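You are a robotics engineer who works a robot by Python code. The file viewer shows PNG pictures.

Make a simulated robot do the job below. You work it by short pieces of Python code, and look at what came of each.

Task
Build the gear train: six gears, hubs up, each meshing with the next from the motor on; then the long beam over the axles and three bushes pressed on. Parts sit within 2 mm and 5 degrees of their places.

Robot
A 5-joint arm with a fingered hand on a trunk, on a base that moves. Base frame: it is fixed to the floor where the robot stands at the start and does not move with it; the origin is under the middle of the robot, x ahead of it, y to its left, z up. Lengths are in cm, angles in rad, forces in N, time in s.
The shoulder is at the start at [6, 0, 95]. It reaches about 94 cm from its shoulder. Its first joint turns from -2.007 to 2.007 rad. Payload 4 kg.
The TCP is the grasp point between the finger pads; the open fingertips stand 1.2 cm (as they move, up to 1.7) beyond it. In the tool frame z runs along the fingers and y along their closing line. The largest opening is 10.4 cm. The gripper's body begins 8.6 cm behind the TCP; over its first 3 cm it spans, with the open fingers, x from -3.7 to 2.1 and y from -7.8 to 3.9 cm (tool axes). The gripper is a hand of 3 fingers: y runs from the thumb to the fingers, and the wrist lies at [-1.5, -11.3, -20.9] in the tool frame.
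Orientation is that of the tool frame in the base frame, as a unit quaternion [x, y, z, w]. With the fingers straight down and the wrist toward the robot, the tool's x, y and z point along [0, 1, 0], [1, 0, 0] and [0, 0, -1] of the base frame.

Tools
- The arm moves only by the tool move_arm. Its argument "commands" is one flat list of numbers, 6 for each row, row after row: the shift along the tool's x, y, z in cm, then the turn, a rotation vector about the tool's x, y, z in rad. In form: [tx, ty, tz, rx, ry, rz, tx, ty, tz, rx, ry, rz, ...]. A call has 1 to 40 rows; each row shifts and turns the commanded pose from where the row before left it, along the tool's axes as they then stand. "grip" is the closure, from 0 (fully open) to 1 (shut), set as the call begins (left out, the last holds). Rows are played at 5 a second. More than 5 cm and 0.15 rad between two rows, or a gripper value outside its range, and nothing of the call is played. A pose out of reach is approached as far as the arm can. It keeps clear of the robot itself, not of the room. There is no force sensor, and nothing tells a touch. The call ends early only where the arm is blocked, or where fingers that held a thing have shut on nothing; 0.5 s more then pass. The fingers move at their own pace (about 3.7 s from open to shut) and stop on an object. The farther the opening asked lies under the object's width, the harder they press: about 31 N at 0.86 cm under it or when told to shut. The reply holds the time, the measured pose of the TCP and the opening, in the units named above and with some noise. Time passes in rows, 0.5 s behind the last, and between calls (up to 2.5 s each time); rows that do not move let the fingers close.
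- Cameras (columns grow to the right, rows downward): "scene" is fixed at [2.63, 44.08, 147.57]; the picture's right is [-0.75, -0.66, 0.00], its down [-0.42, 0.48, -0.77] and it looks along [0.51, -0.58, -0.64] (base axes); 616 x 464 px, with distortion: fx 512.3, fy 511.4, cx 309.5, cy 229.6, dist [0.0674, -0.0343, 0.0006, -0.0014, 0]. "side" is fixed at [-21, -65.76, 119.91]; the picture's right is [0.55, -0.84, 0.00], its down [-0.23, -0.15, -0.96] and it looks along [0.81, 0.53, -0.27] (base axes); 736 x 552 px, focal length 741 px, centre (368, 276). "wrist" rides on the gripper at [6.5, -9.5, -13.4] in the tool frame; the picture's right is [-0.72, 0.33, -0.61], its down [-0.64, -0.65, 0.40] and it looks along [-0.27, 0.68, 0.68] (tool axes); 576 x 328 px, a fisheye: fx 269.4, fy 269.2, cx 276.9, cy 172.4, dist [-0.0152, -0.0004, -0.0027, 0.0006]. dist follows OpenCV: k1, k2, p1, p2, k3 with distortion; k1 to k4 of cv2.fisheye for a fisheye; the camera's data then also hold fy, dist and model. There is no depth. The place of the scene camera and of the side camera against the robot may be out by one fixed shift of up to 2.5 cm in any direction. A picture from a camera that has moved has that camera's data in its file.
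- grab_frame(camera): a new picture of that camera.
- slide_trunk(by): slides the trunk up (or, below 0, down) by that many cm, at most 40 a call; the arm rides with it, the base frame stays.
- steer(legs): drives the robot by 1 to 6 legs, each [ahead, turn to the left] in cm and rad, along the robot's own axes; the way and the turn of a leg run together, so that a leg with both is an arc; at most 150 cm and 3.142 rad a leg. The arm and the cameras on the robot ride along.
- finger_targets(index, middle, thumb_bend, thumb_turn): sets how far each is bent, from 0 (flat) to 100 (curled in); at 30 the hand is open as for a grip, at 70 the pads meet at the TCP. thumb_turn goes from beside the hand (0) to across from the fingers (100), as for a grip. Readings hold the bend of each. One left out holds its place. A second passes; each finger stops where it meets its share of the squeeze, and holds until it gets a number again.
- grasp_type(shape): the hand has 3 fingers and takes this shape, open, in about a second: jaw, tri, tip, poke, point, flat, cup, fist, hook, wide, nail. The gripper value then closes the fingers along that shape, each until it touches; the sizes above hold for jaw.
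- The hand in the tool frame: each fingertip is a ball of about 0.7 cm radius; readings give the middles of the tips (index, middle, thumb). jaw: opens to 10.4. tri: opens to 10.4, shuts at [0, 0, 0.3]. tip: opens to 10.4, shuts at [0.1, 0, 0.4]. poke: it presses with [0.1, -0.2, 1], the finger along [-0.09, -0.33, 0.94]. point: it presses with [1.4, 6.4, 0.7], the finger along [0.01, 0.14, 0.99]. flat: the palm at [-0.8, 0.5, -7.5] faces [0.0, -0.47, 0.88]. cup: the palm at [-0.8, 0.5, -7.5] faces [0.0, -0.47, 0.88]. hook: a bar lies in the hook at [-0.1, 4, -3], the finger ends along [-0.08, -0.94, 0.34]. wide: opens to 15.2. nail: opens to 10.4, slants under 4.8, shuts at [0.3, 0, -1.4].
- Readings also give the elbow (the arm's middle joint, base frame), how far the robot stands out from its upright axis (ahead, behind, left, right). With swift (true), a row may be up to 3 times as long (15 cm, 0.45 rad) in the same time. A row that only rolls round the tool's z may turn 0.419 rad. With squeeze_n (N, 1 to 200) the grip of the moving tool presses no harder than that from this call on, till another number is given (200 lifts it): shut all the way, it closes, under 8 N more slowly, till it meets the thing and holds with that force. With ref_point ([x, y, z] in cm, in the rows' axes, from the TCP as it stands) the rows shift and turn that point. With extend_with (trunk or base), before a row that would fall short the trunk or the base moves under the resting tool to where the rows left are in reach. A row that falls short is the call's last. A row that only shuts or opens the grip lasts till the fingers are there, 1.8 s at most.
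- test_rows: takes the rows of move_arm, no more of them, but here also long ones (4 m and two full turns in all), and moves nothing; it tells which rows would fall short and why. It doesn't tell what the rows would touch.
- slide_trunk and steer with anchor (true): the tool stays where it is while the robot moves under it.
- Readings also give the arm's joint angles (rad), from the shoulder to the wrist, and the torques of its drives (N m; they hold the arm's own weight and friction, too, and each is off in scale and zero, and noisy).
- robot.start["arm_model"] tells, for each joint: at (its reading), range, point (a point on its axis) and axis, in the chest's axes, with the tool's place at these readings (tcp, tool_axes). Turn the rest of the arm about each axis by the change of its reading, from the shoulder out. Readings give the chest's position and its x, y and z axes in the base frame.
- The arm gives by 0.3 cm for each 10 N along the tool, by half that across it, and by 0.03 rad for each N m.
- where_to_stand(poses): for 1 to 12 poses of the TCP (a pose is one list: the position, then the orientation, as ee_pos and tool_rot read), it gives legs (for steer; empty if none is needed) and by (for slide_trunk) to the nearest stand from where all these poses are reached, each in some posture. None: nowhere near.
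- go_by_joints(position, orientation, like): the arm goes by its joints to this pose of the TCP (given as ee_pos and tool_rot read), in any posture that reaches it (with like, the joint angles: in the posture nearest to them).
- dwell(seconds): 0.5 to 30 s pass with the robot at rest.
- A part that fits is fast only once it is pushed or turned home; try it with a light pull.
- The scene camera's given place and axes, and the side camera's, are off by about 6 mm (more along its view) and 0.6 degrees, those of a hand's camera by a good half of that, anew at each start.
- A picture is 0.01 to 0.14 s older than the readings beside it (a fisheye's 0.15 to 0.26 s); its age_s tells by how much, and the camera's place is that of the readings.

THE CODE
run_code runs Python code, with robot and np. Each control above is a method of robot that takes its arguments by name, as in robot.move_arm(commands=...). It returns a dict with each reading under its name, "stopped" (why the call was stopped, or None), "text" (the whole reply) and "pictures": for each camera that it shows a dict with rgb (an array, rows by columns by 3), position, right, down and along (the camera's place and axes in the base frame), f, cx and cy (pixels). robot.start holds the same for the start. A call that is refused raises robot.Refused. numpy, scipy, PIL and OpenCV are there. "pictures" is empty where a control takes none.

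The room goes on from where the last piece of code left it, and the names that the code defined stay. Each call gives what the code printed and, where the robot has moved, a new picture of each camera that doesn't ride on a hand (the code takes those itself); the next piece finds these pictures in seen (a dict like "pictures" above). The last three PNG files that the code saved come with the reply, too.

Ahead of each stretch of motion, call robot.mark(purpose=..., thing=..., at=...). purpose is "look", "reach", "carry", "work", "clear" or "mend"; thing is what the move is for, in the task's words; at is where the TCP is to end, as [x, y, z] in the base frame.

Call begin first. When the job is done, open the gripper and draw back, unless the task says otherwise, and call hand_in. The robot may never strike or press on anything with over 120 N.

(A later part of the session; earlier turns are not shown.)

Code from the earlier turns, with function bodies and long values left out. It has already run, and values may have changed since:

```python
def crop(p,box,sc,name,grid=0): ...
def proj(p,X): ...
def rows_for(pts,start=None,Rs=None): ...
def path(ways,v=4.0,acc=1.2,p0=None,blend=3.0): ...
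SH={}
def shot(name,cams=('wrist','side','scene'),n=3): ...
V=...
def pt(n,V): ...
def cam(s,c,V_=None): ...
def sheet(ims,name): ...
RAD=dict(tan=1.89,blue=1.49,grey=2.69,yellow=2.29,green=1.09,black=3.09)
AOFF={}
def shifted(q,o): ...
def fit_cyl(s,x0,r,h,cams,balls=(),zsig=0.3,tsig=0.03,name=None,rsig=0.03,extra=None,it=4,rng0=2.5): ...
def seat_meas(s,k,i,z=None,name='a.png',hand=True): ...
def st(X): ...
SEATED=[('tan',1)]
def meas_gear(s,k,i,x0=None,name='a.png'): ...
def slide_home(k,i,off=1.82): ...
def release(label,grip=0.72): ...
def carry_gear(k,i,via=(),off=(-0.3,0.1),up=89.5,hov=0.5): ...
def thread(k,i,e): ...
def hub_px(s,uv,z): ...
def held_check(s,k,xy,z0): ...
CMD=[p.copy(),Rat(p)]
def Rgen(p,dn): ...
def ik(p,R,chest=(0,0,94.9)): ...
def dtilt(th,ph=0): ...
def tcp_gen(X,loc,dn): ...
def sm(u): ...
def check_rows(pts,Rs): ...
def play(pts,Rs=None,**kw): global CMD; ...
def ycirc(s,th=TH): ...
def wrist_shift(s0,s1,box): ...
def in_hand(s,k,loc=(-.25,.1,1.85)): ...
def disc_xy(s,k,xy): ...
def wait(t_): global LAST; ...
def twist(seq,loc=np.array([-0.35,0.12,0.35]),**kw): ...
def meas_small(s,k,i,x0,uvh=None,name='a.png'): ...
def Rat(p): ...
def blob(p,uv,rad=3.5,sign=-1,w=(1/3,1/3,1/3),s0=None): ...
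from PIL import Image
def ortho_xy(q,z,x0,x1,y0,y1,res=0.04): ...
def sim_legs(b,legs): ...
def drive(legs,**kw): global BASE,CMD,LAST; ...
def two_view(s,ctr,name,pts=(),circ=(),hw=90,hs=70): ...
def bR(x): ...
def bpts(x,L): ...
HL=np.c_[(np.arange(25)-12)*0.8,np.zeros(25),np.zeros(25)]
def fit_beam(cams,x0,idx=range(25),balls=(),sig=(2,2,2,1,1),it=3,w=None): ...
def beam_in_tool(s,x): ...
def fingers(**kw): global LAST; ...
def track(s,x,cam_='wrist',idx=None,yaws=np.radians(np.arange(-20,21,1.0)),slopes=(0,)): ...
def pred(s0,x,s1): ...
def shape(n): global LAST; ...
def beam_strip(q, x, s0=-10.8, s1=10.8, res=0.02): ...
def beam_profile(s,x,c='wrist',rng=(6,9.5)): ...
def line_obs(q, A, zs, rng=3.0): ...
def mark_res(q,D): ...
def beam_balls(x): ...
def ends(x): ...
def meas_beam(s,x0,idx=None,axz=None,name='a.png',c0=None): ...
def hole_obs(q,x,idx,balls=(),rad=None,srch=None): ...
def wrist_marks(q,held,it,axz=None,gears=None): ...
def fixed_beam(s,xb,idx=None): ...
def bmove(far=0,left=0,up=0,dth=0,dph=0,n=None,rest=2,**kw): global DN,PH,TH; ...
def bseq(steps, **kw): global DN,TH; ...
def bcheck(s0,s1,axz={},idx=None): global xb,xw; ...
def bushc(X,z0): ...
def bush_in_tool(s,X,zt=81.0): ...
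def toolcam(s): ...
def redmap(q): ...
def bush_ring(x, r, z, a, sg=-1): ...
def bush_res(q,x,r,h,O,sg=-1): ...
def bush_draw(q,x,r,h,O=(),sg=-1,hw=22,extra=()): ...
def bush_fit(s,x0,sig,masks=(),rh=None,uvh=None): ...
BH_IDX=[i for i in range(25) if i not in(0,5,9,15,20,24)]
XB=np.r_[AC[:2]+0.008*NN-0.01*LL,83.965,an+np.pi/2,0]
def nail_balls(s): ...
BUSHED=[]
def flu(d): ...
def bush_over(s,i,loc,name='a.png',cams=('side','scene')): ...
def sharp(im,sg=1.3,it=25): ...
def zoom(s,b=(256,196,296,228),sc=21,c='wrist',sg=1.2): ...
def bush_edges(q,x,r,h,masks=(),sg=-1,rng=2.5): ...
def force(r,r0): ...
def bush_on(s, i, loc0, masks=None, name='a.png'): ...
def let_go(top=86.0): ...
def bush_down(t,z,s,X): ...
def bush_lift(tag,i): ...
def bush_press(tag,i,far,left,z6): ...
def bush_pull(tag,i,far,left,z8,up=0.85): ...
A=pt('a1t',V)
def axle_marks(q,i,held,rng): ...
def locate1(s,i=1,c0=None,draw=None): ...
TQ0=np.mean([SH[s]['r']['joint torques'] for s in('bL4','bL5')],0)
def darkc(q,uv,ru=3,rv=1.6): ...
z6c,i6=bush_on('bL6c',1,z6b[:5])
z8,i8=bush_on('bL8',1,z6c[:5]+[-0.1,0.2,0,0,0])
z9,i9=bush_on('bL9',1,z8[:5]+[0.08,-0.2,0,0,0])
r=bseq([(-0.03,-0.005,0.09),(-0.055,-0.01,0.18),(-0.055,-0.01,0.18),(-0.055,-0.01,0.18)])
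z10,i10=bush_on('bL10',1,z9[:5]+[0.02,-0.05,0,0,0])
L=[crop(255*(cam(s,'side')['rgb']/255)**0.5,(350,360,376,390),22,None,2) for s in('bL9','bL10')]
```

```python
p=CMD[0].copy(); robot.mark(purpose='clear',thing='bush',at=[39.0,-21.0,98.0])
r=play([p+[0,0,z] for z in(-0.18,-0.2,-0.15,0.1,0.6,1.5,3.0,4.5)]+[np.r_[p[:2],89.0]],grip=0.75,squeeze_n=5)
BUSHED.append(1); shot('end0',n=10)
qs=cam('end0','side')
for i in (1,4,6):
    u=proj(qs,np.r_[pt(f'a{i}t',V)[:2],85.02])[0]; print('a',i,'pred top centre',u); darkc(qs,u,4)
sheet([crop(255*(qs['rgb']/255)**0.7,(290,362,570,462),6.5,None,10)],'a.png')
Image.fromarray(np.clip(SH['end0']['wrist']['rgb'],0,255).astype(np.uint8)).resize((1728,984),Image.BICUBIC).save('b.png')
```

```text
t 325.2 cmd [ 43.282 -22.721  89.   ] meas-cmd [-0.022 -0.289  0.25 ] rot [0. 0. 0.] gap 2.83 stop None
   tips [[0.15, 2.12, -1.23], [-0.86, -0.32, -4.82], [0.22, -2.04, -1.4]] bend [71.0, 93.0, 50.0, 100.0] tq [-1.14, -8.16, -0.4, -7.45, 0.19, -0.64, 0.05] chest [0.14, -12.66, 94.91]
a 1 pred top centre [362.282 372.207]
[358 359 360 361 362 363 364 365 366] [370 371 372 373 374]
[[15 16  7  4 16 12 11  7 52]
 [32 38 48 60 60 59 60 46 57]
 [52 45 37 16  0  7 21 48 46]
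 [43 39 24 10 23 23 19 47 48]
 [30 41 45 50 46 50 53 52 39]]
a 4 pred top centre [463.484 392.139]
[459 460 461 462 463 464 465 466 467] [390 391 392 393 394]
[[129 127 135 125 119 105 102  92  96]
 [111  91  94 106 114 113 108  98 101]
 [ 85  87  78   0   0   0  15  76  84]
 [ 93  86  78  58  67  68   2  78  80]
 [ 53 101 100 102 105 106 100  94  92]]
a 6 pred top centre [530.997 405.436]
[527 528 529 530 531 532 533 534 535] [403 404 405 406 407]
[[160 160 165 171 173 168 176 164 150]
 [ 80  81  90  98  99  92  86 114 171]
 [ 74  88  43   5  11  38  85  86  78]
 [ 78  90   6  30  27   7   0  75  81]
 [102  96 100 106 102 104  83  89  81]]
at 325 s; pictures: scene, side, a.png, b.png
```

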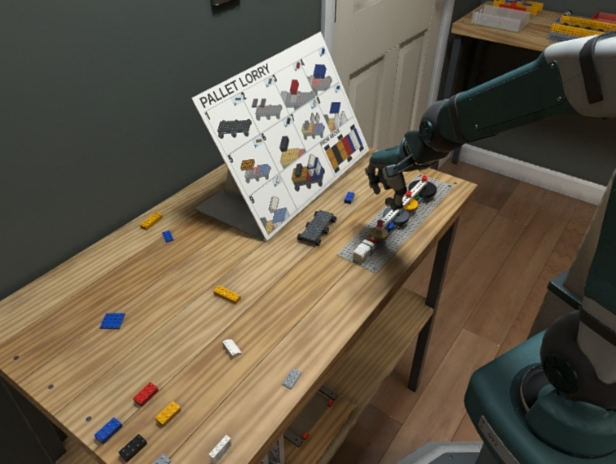

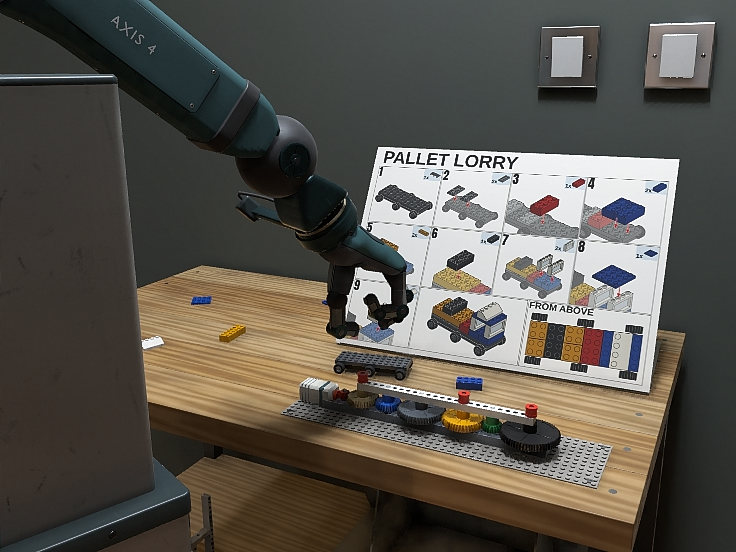

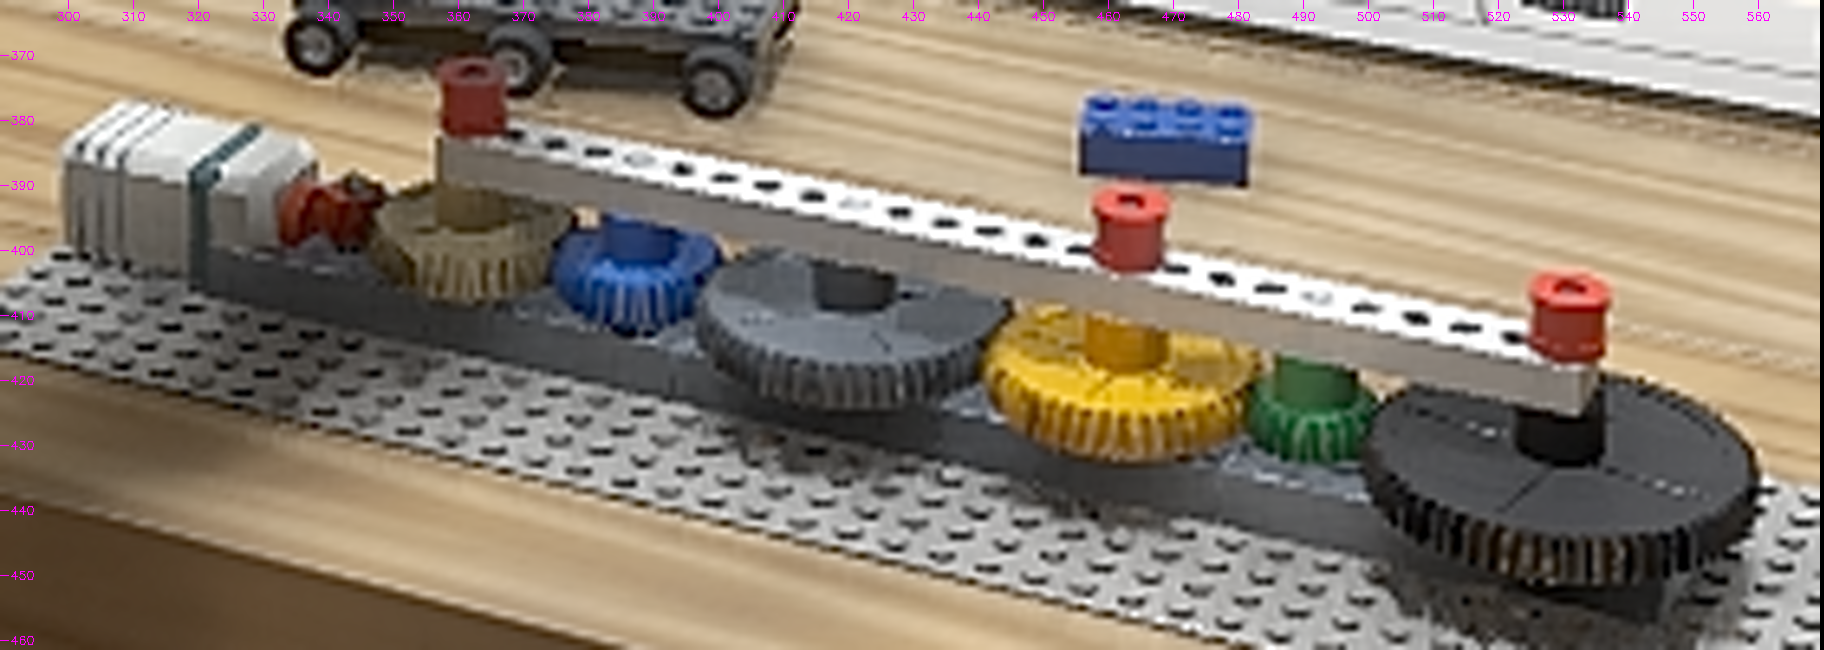

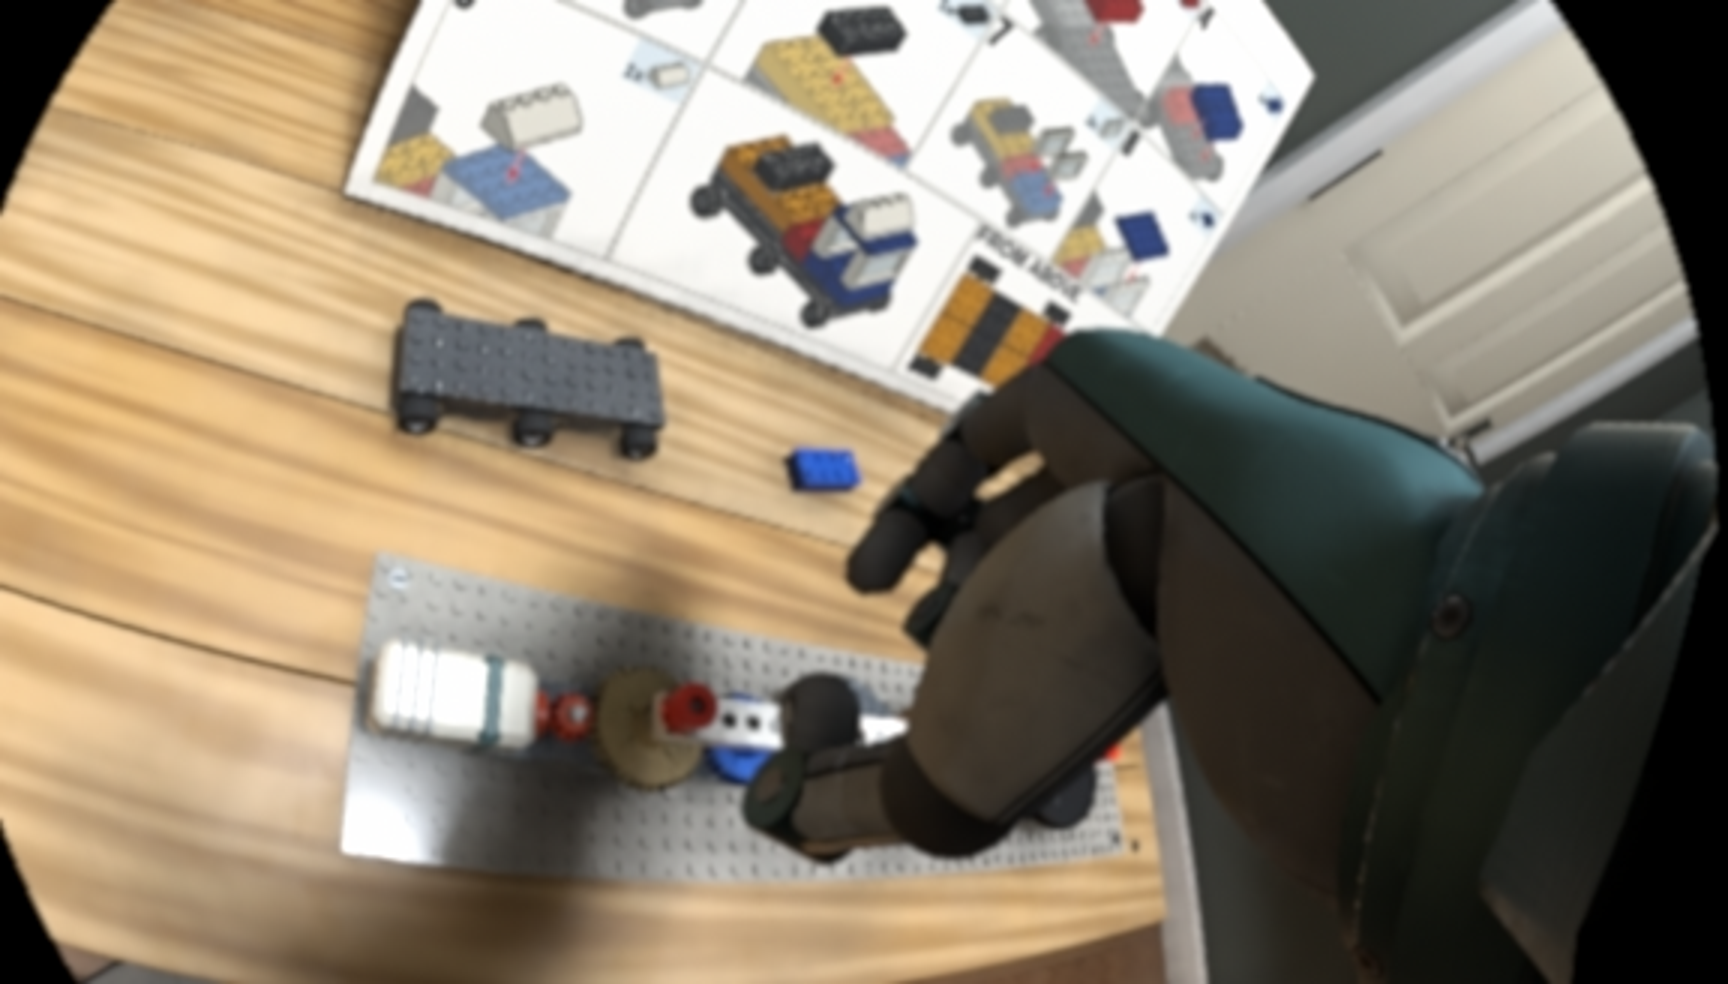

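```python
pts=path([[42.5,-22.3,94.0],[38.5,-18.0,102.0]],1.6,0.7,blend=3)
rows,_=rows_for(pts); tx=robot.test_rows(commands=rows)['text']; print(len(pts),tx[:120])
if tx.startswith('every row'): r=play(pts,grip=0.0)
shot('end1',n=10)
for k,i in SEATED:
    print(k,end=' '); seat_meas('end1',k,i,z=pt(f'a{i}b',V)[2]+0.07,name='c.png',hand=False)
st=robot.start['pictures']
sheet([np.asarray(st['scene']['rgb']).astype(np.uint8),SH['end1']['scene']['rgb'].astype(np.uint8)],'b.png')
qs=cam('end1','side'); sheet([crop(255*(qs['rgb']/255)**0.7,(290,362,570,462),6.5,None,10)],'a.png')
sheet([crop(255*(cam('end1','scene')['rgb']/255)**0.7,(335,165,460,275),9,None,10)],'c.png')
```

```text
12 would fall short: row 10, 11 (row 10: joint 2 at its end (1 is at the shoulder); short by 0.6 cm and 0.0 rad; the last p
tan above washer [ 0.004 -0.002 -0.005] tilt [-0.021  0.04 ]
blue above washer [0.001 0.006 0.079] tilt [ 0.001 -0.009]
grey above washer [ 0.008 -0.016  0.159] tilt [-0.003 -0.044]
yellow above washer [0.004 0.01  0.148] tilt [-0.001 -0.047]
green above washer [-0.016  0.018  0.157] tilt [ 0.001 -0.047]
black above washer [-0.008  0.003  0.107] tilt [ 0.009 -0.01 ]
at 325 s; pictures: scene, side, b.png, a.png, c.png
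```

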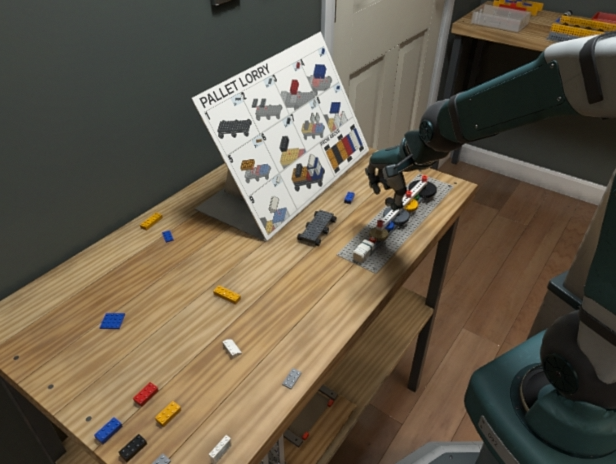

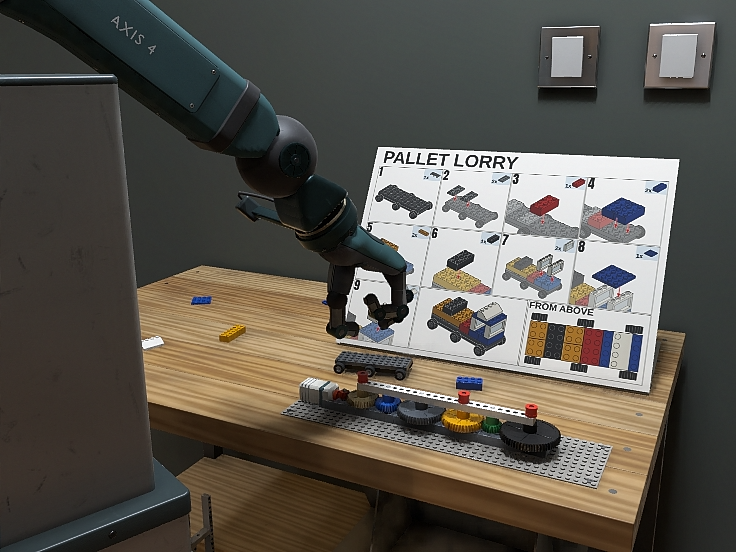

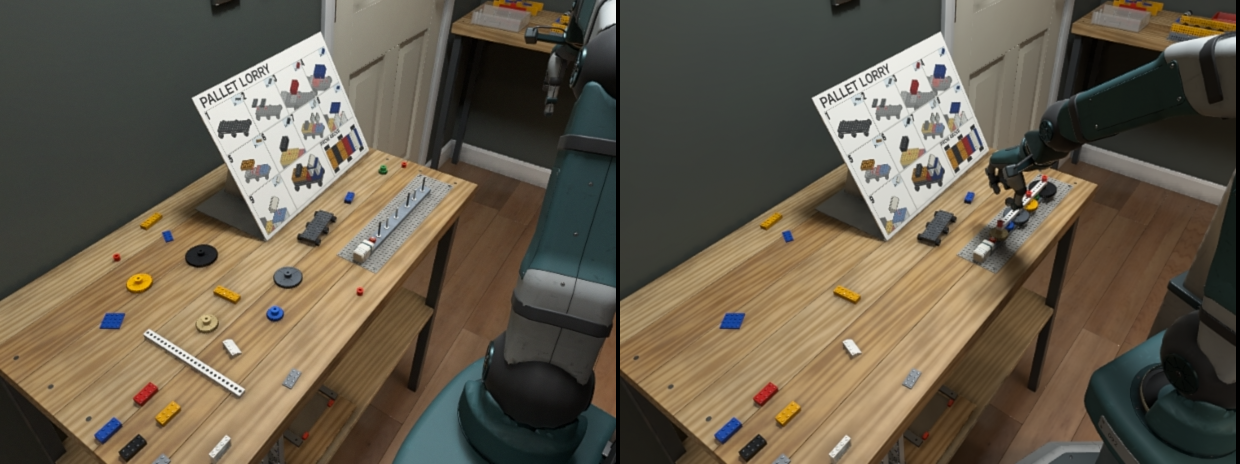

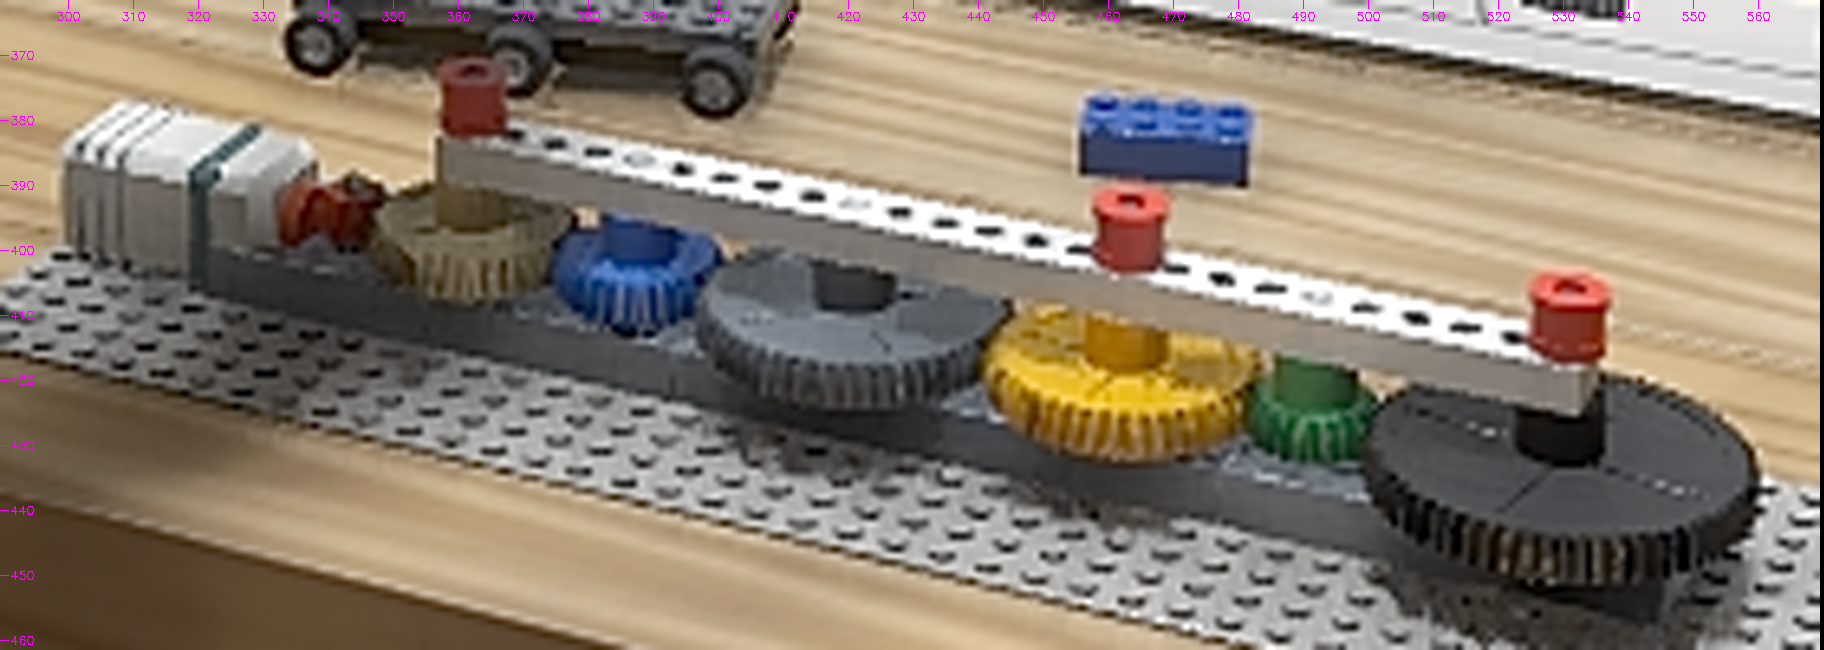

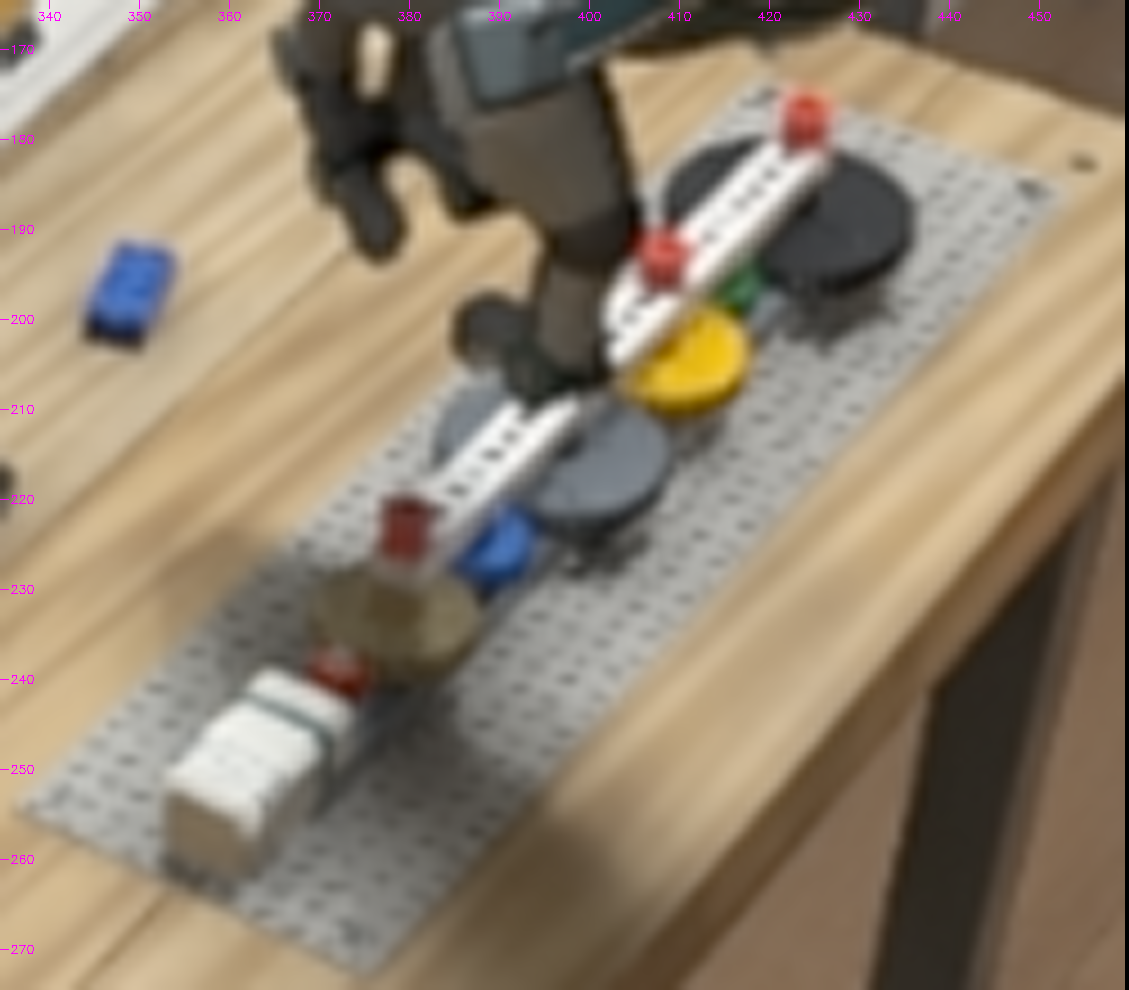

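```python
pts=path([[43.0,-22.3,94.0],[42.0,-19.0,101.0]],1.4,0.7,blend=3)
rows,_=rows_for(pts); tx=robot.test_rows(commands=rows)['text']; print(len(pts),tx[:120])
if tx.startswith('every row'):
    robot.mark(purpose='clear',thing='bush',at=[42.0,-19.0,101.0]); r=play(pts,grip=0.0)
shot('end2',n=10); s='end2'
for k,i in SEATED:
    Ab=pt(f'a{i}b',V); cams=dict(side=shifted(cam(s,'side'),AOFF['side',i]),scene=shifted(cam(s,'scene'),AOFF['scene',i]))
    x,sd=fit_cyl(s,np.r_[Ab[:2],Ab[2]+0.07],RAD[k]-.07,0.6,cams,list(beam_balls(XB)),name='c.png',extra=lambda x:(x[:2]-Ab[:2])/0.02)
    print(k,'above washer',x[:3]-Ab,'tilt deg',np.degrees(np.hypot(*x[3:5])).round(1))
qs=cam(s,'side'); O=hole_obs(qs,XB,[j for j in BH_IDX if j not in(1,14,16,23)]); e=np.array([b-proj(qs,bpts(XB,HL[j]))[0] for j,b in O]); print('beam holes px off',e.mean(0),e.std(0))
for i in (1,4,6):
    u=proj(qs,np.r_[pt(f'a{i}t',V)[:2],85.02])[0]; print('a',i,'pred top centre',u); darkc(qs,u,4)
sheet([crop(255*(qs['rgb']/255)**0.7,(290,362,570,462),6.5,None,10)],'a.png')
Image.fromarray(np.clip(SH[s]['wrist']['rgb'],0,255).astype(np.uint8)).resize((1728,984),Image.BICUBIC).save('b.png')
```

```text
11 every row is in reach
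fingertips at the last pose, as now bent (base frame): [[44.2, -19.7, 102.5], [41.4, -19.9, 106.1]
t 328.0 cmd [ 42. -19. 101.] meas-cmd [ 0.01 -0.09  0.1 ] rot [ 0.001 -0.002 -0.001] gap 10.38 stop None
   tips [[0.0, 5.86, 0.17], [-0.86, -0.32, -4.82], [0.08, -5.97, 0.24]] bend [30.0, 93.0, 30.0, 97.0] tq [-1.11, -5.31, -0.61, -8.31, 0.19, -0.62, 0.08] chest [0.13, -12.66, 94.91]
tan above washer [-0.005 -0.004  0.065] tilt deg 0.7
blue above washer [0.002 0.004 0.114] tilt deg 1.2
grey above washer [0.001 0.    0.1  ] tilt deg 0.7
yellow above washer [-0.002  0.015  0.115] tilt deg 1.4
green above washer [-0.012  0.022  0.138] tilt deg 1.9
black above washer [-0.004  0.003  0.095] tilt deg 0.4
beam holes px off [-0.214  0.187] [0.09  0.054]
a 1 pred top centre [362.282 372.207]
[358 359 360 361 362 363 364 365 366] [370 371 372 373 374]
[[  8   4   0   0  26   9   0   0  29]
 [ 54  71  96 110 110 112 111  90 104]
 [ 94  81  68  34   4  16  23  81  85]
 [ 86  78  44  23  35  33  26  83  81]
 [ 61  82  94  98 100 100 101 100  67]]
a 4 pred top centre [463.484 392.139]
[459 460 461 462 463 464 465 466 467] [390 391 392 393 394]
[[128 128 135 126 120 105 102  92  95]
 [111  90  94 106 114 114 107  99 101]
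 [ 85  86  78   0   0   0  14  75  84]
 [ 93  87  78  58  67  68   0  77  80]
 [ 54 101 100 103 105 105 100  93  92]]
a 6 pred top centre [530.997 405.436]
[527 528 529 530 531 532 533 534 535] [403 404 405 406 407]
[[160 160 166 170 174 169 176 165 152]
 [ 80  81  90  97  98  93  86 115 171]
 [ 75  88  44   6  10  37  85  86  76]
 [ 79  90   7  30  27   7   0  75  81]
 [102  96  99 106 102 103  84  89  82]]
at 328 s; pictures: scene, side, c.png, a.png, b.png
```

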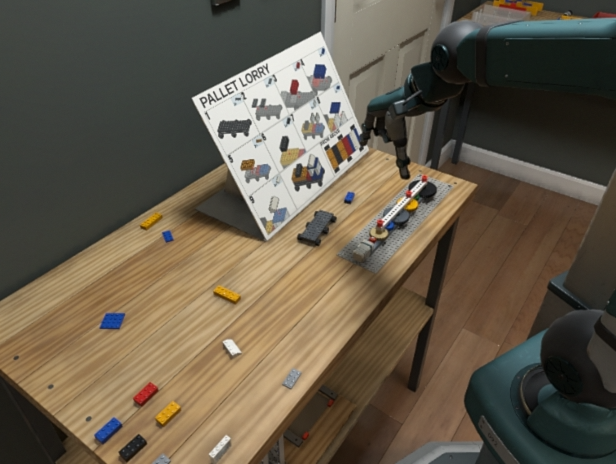

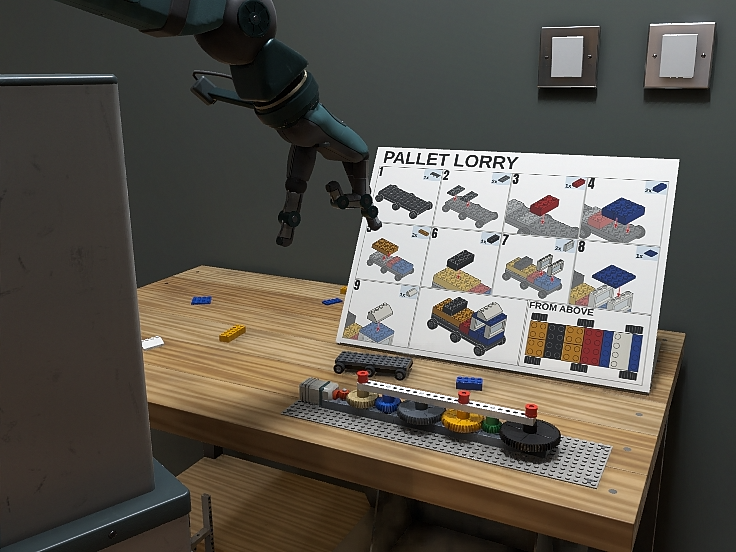

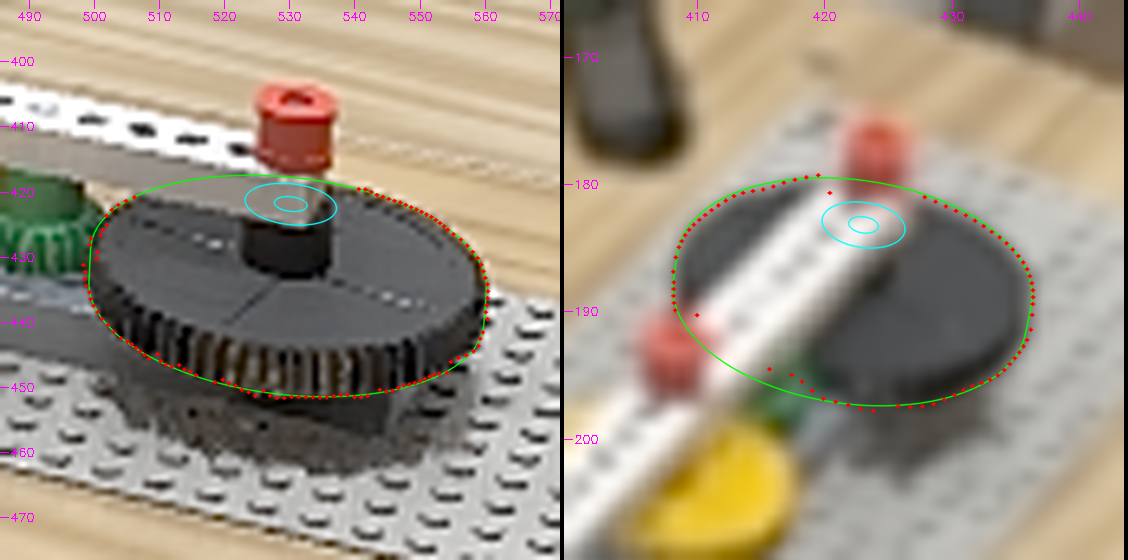

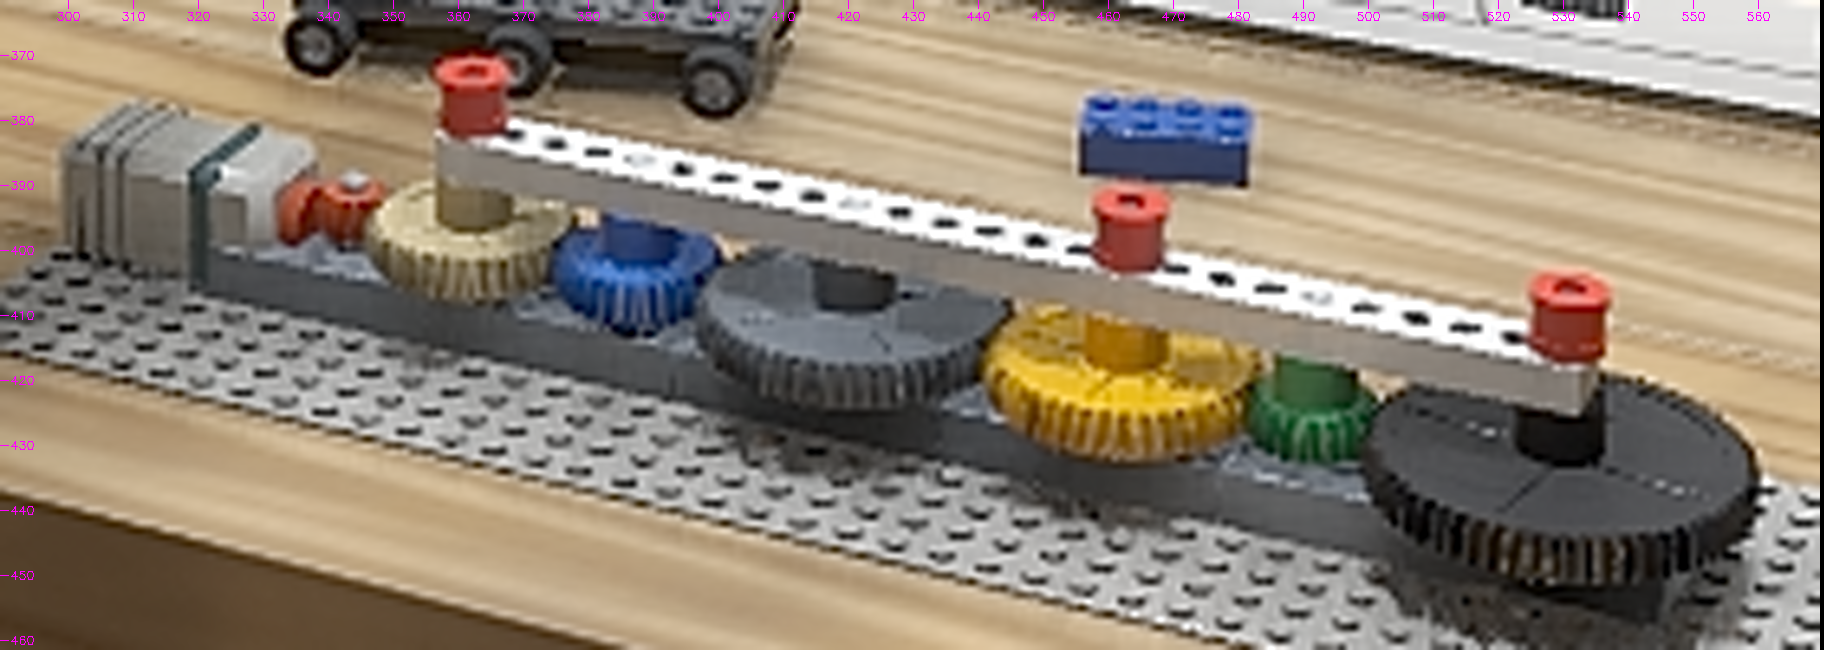

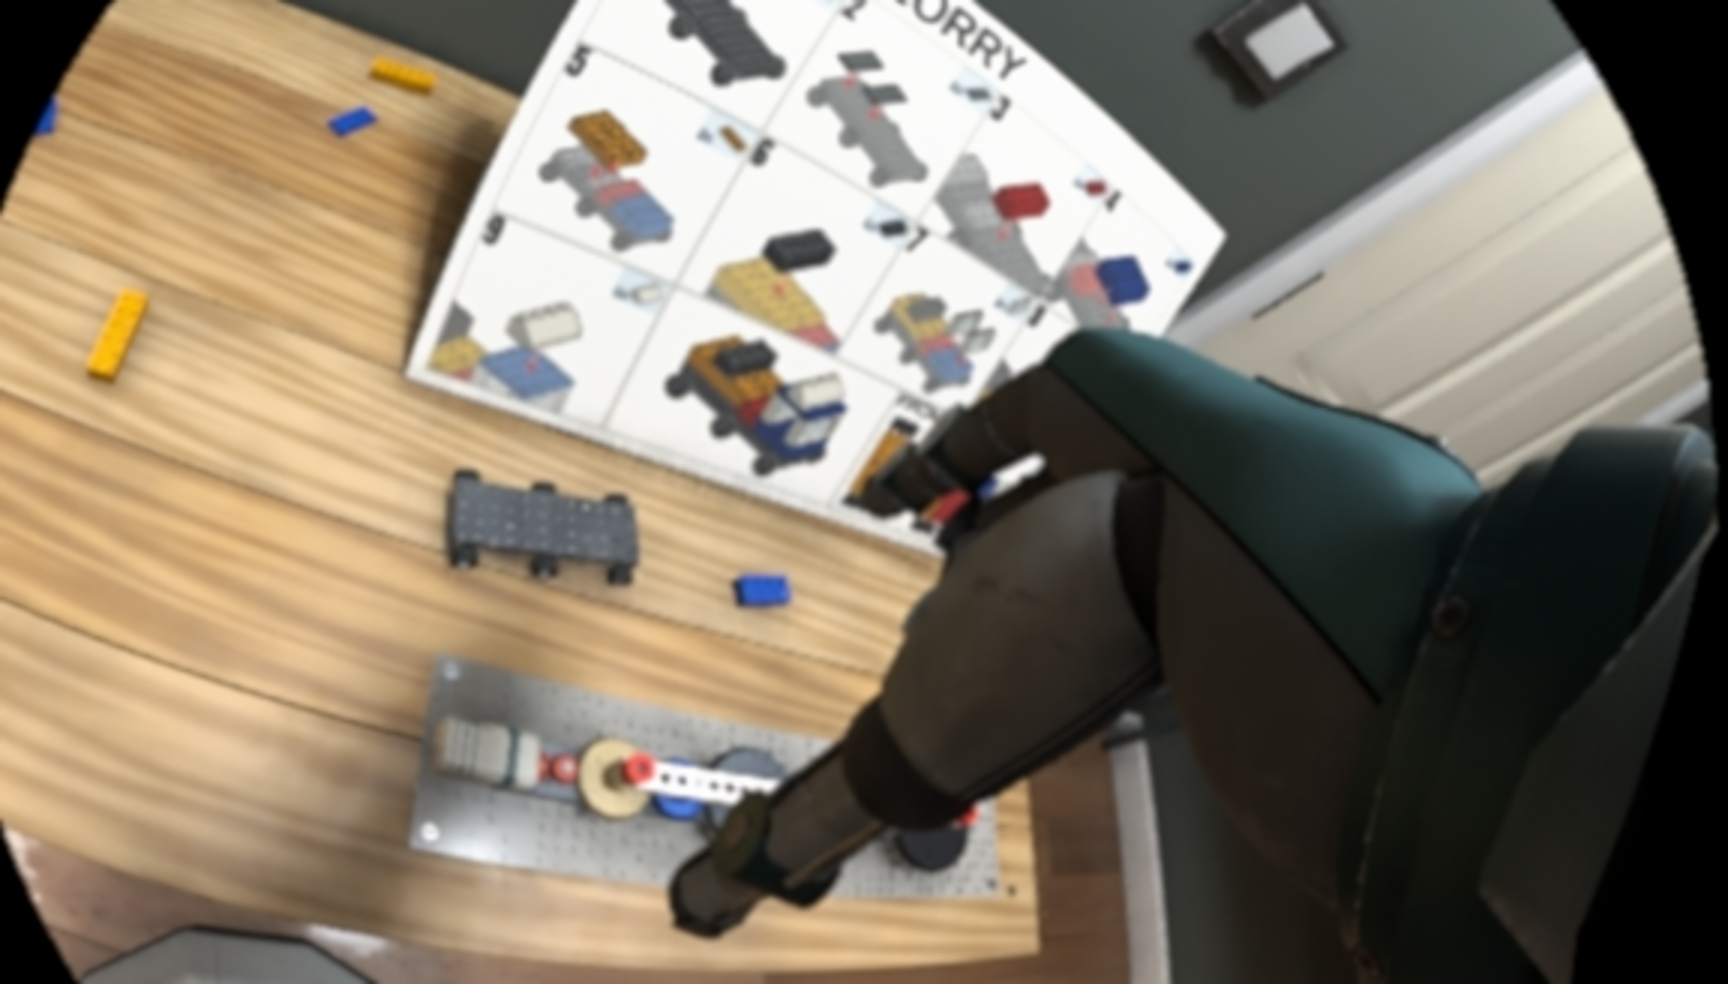

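Request:
hand_in()

```text
Handed in.
```

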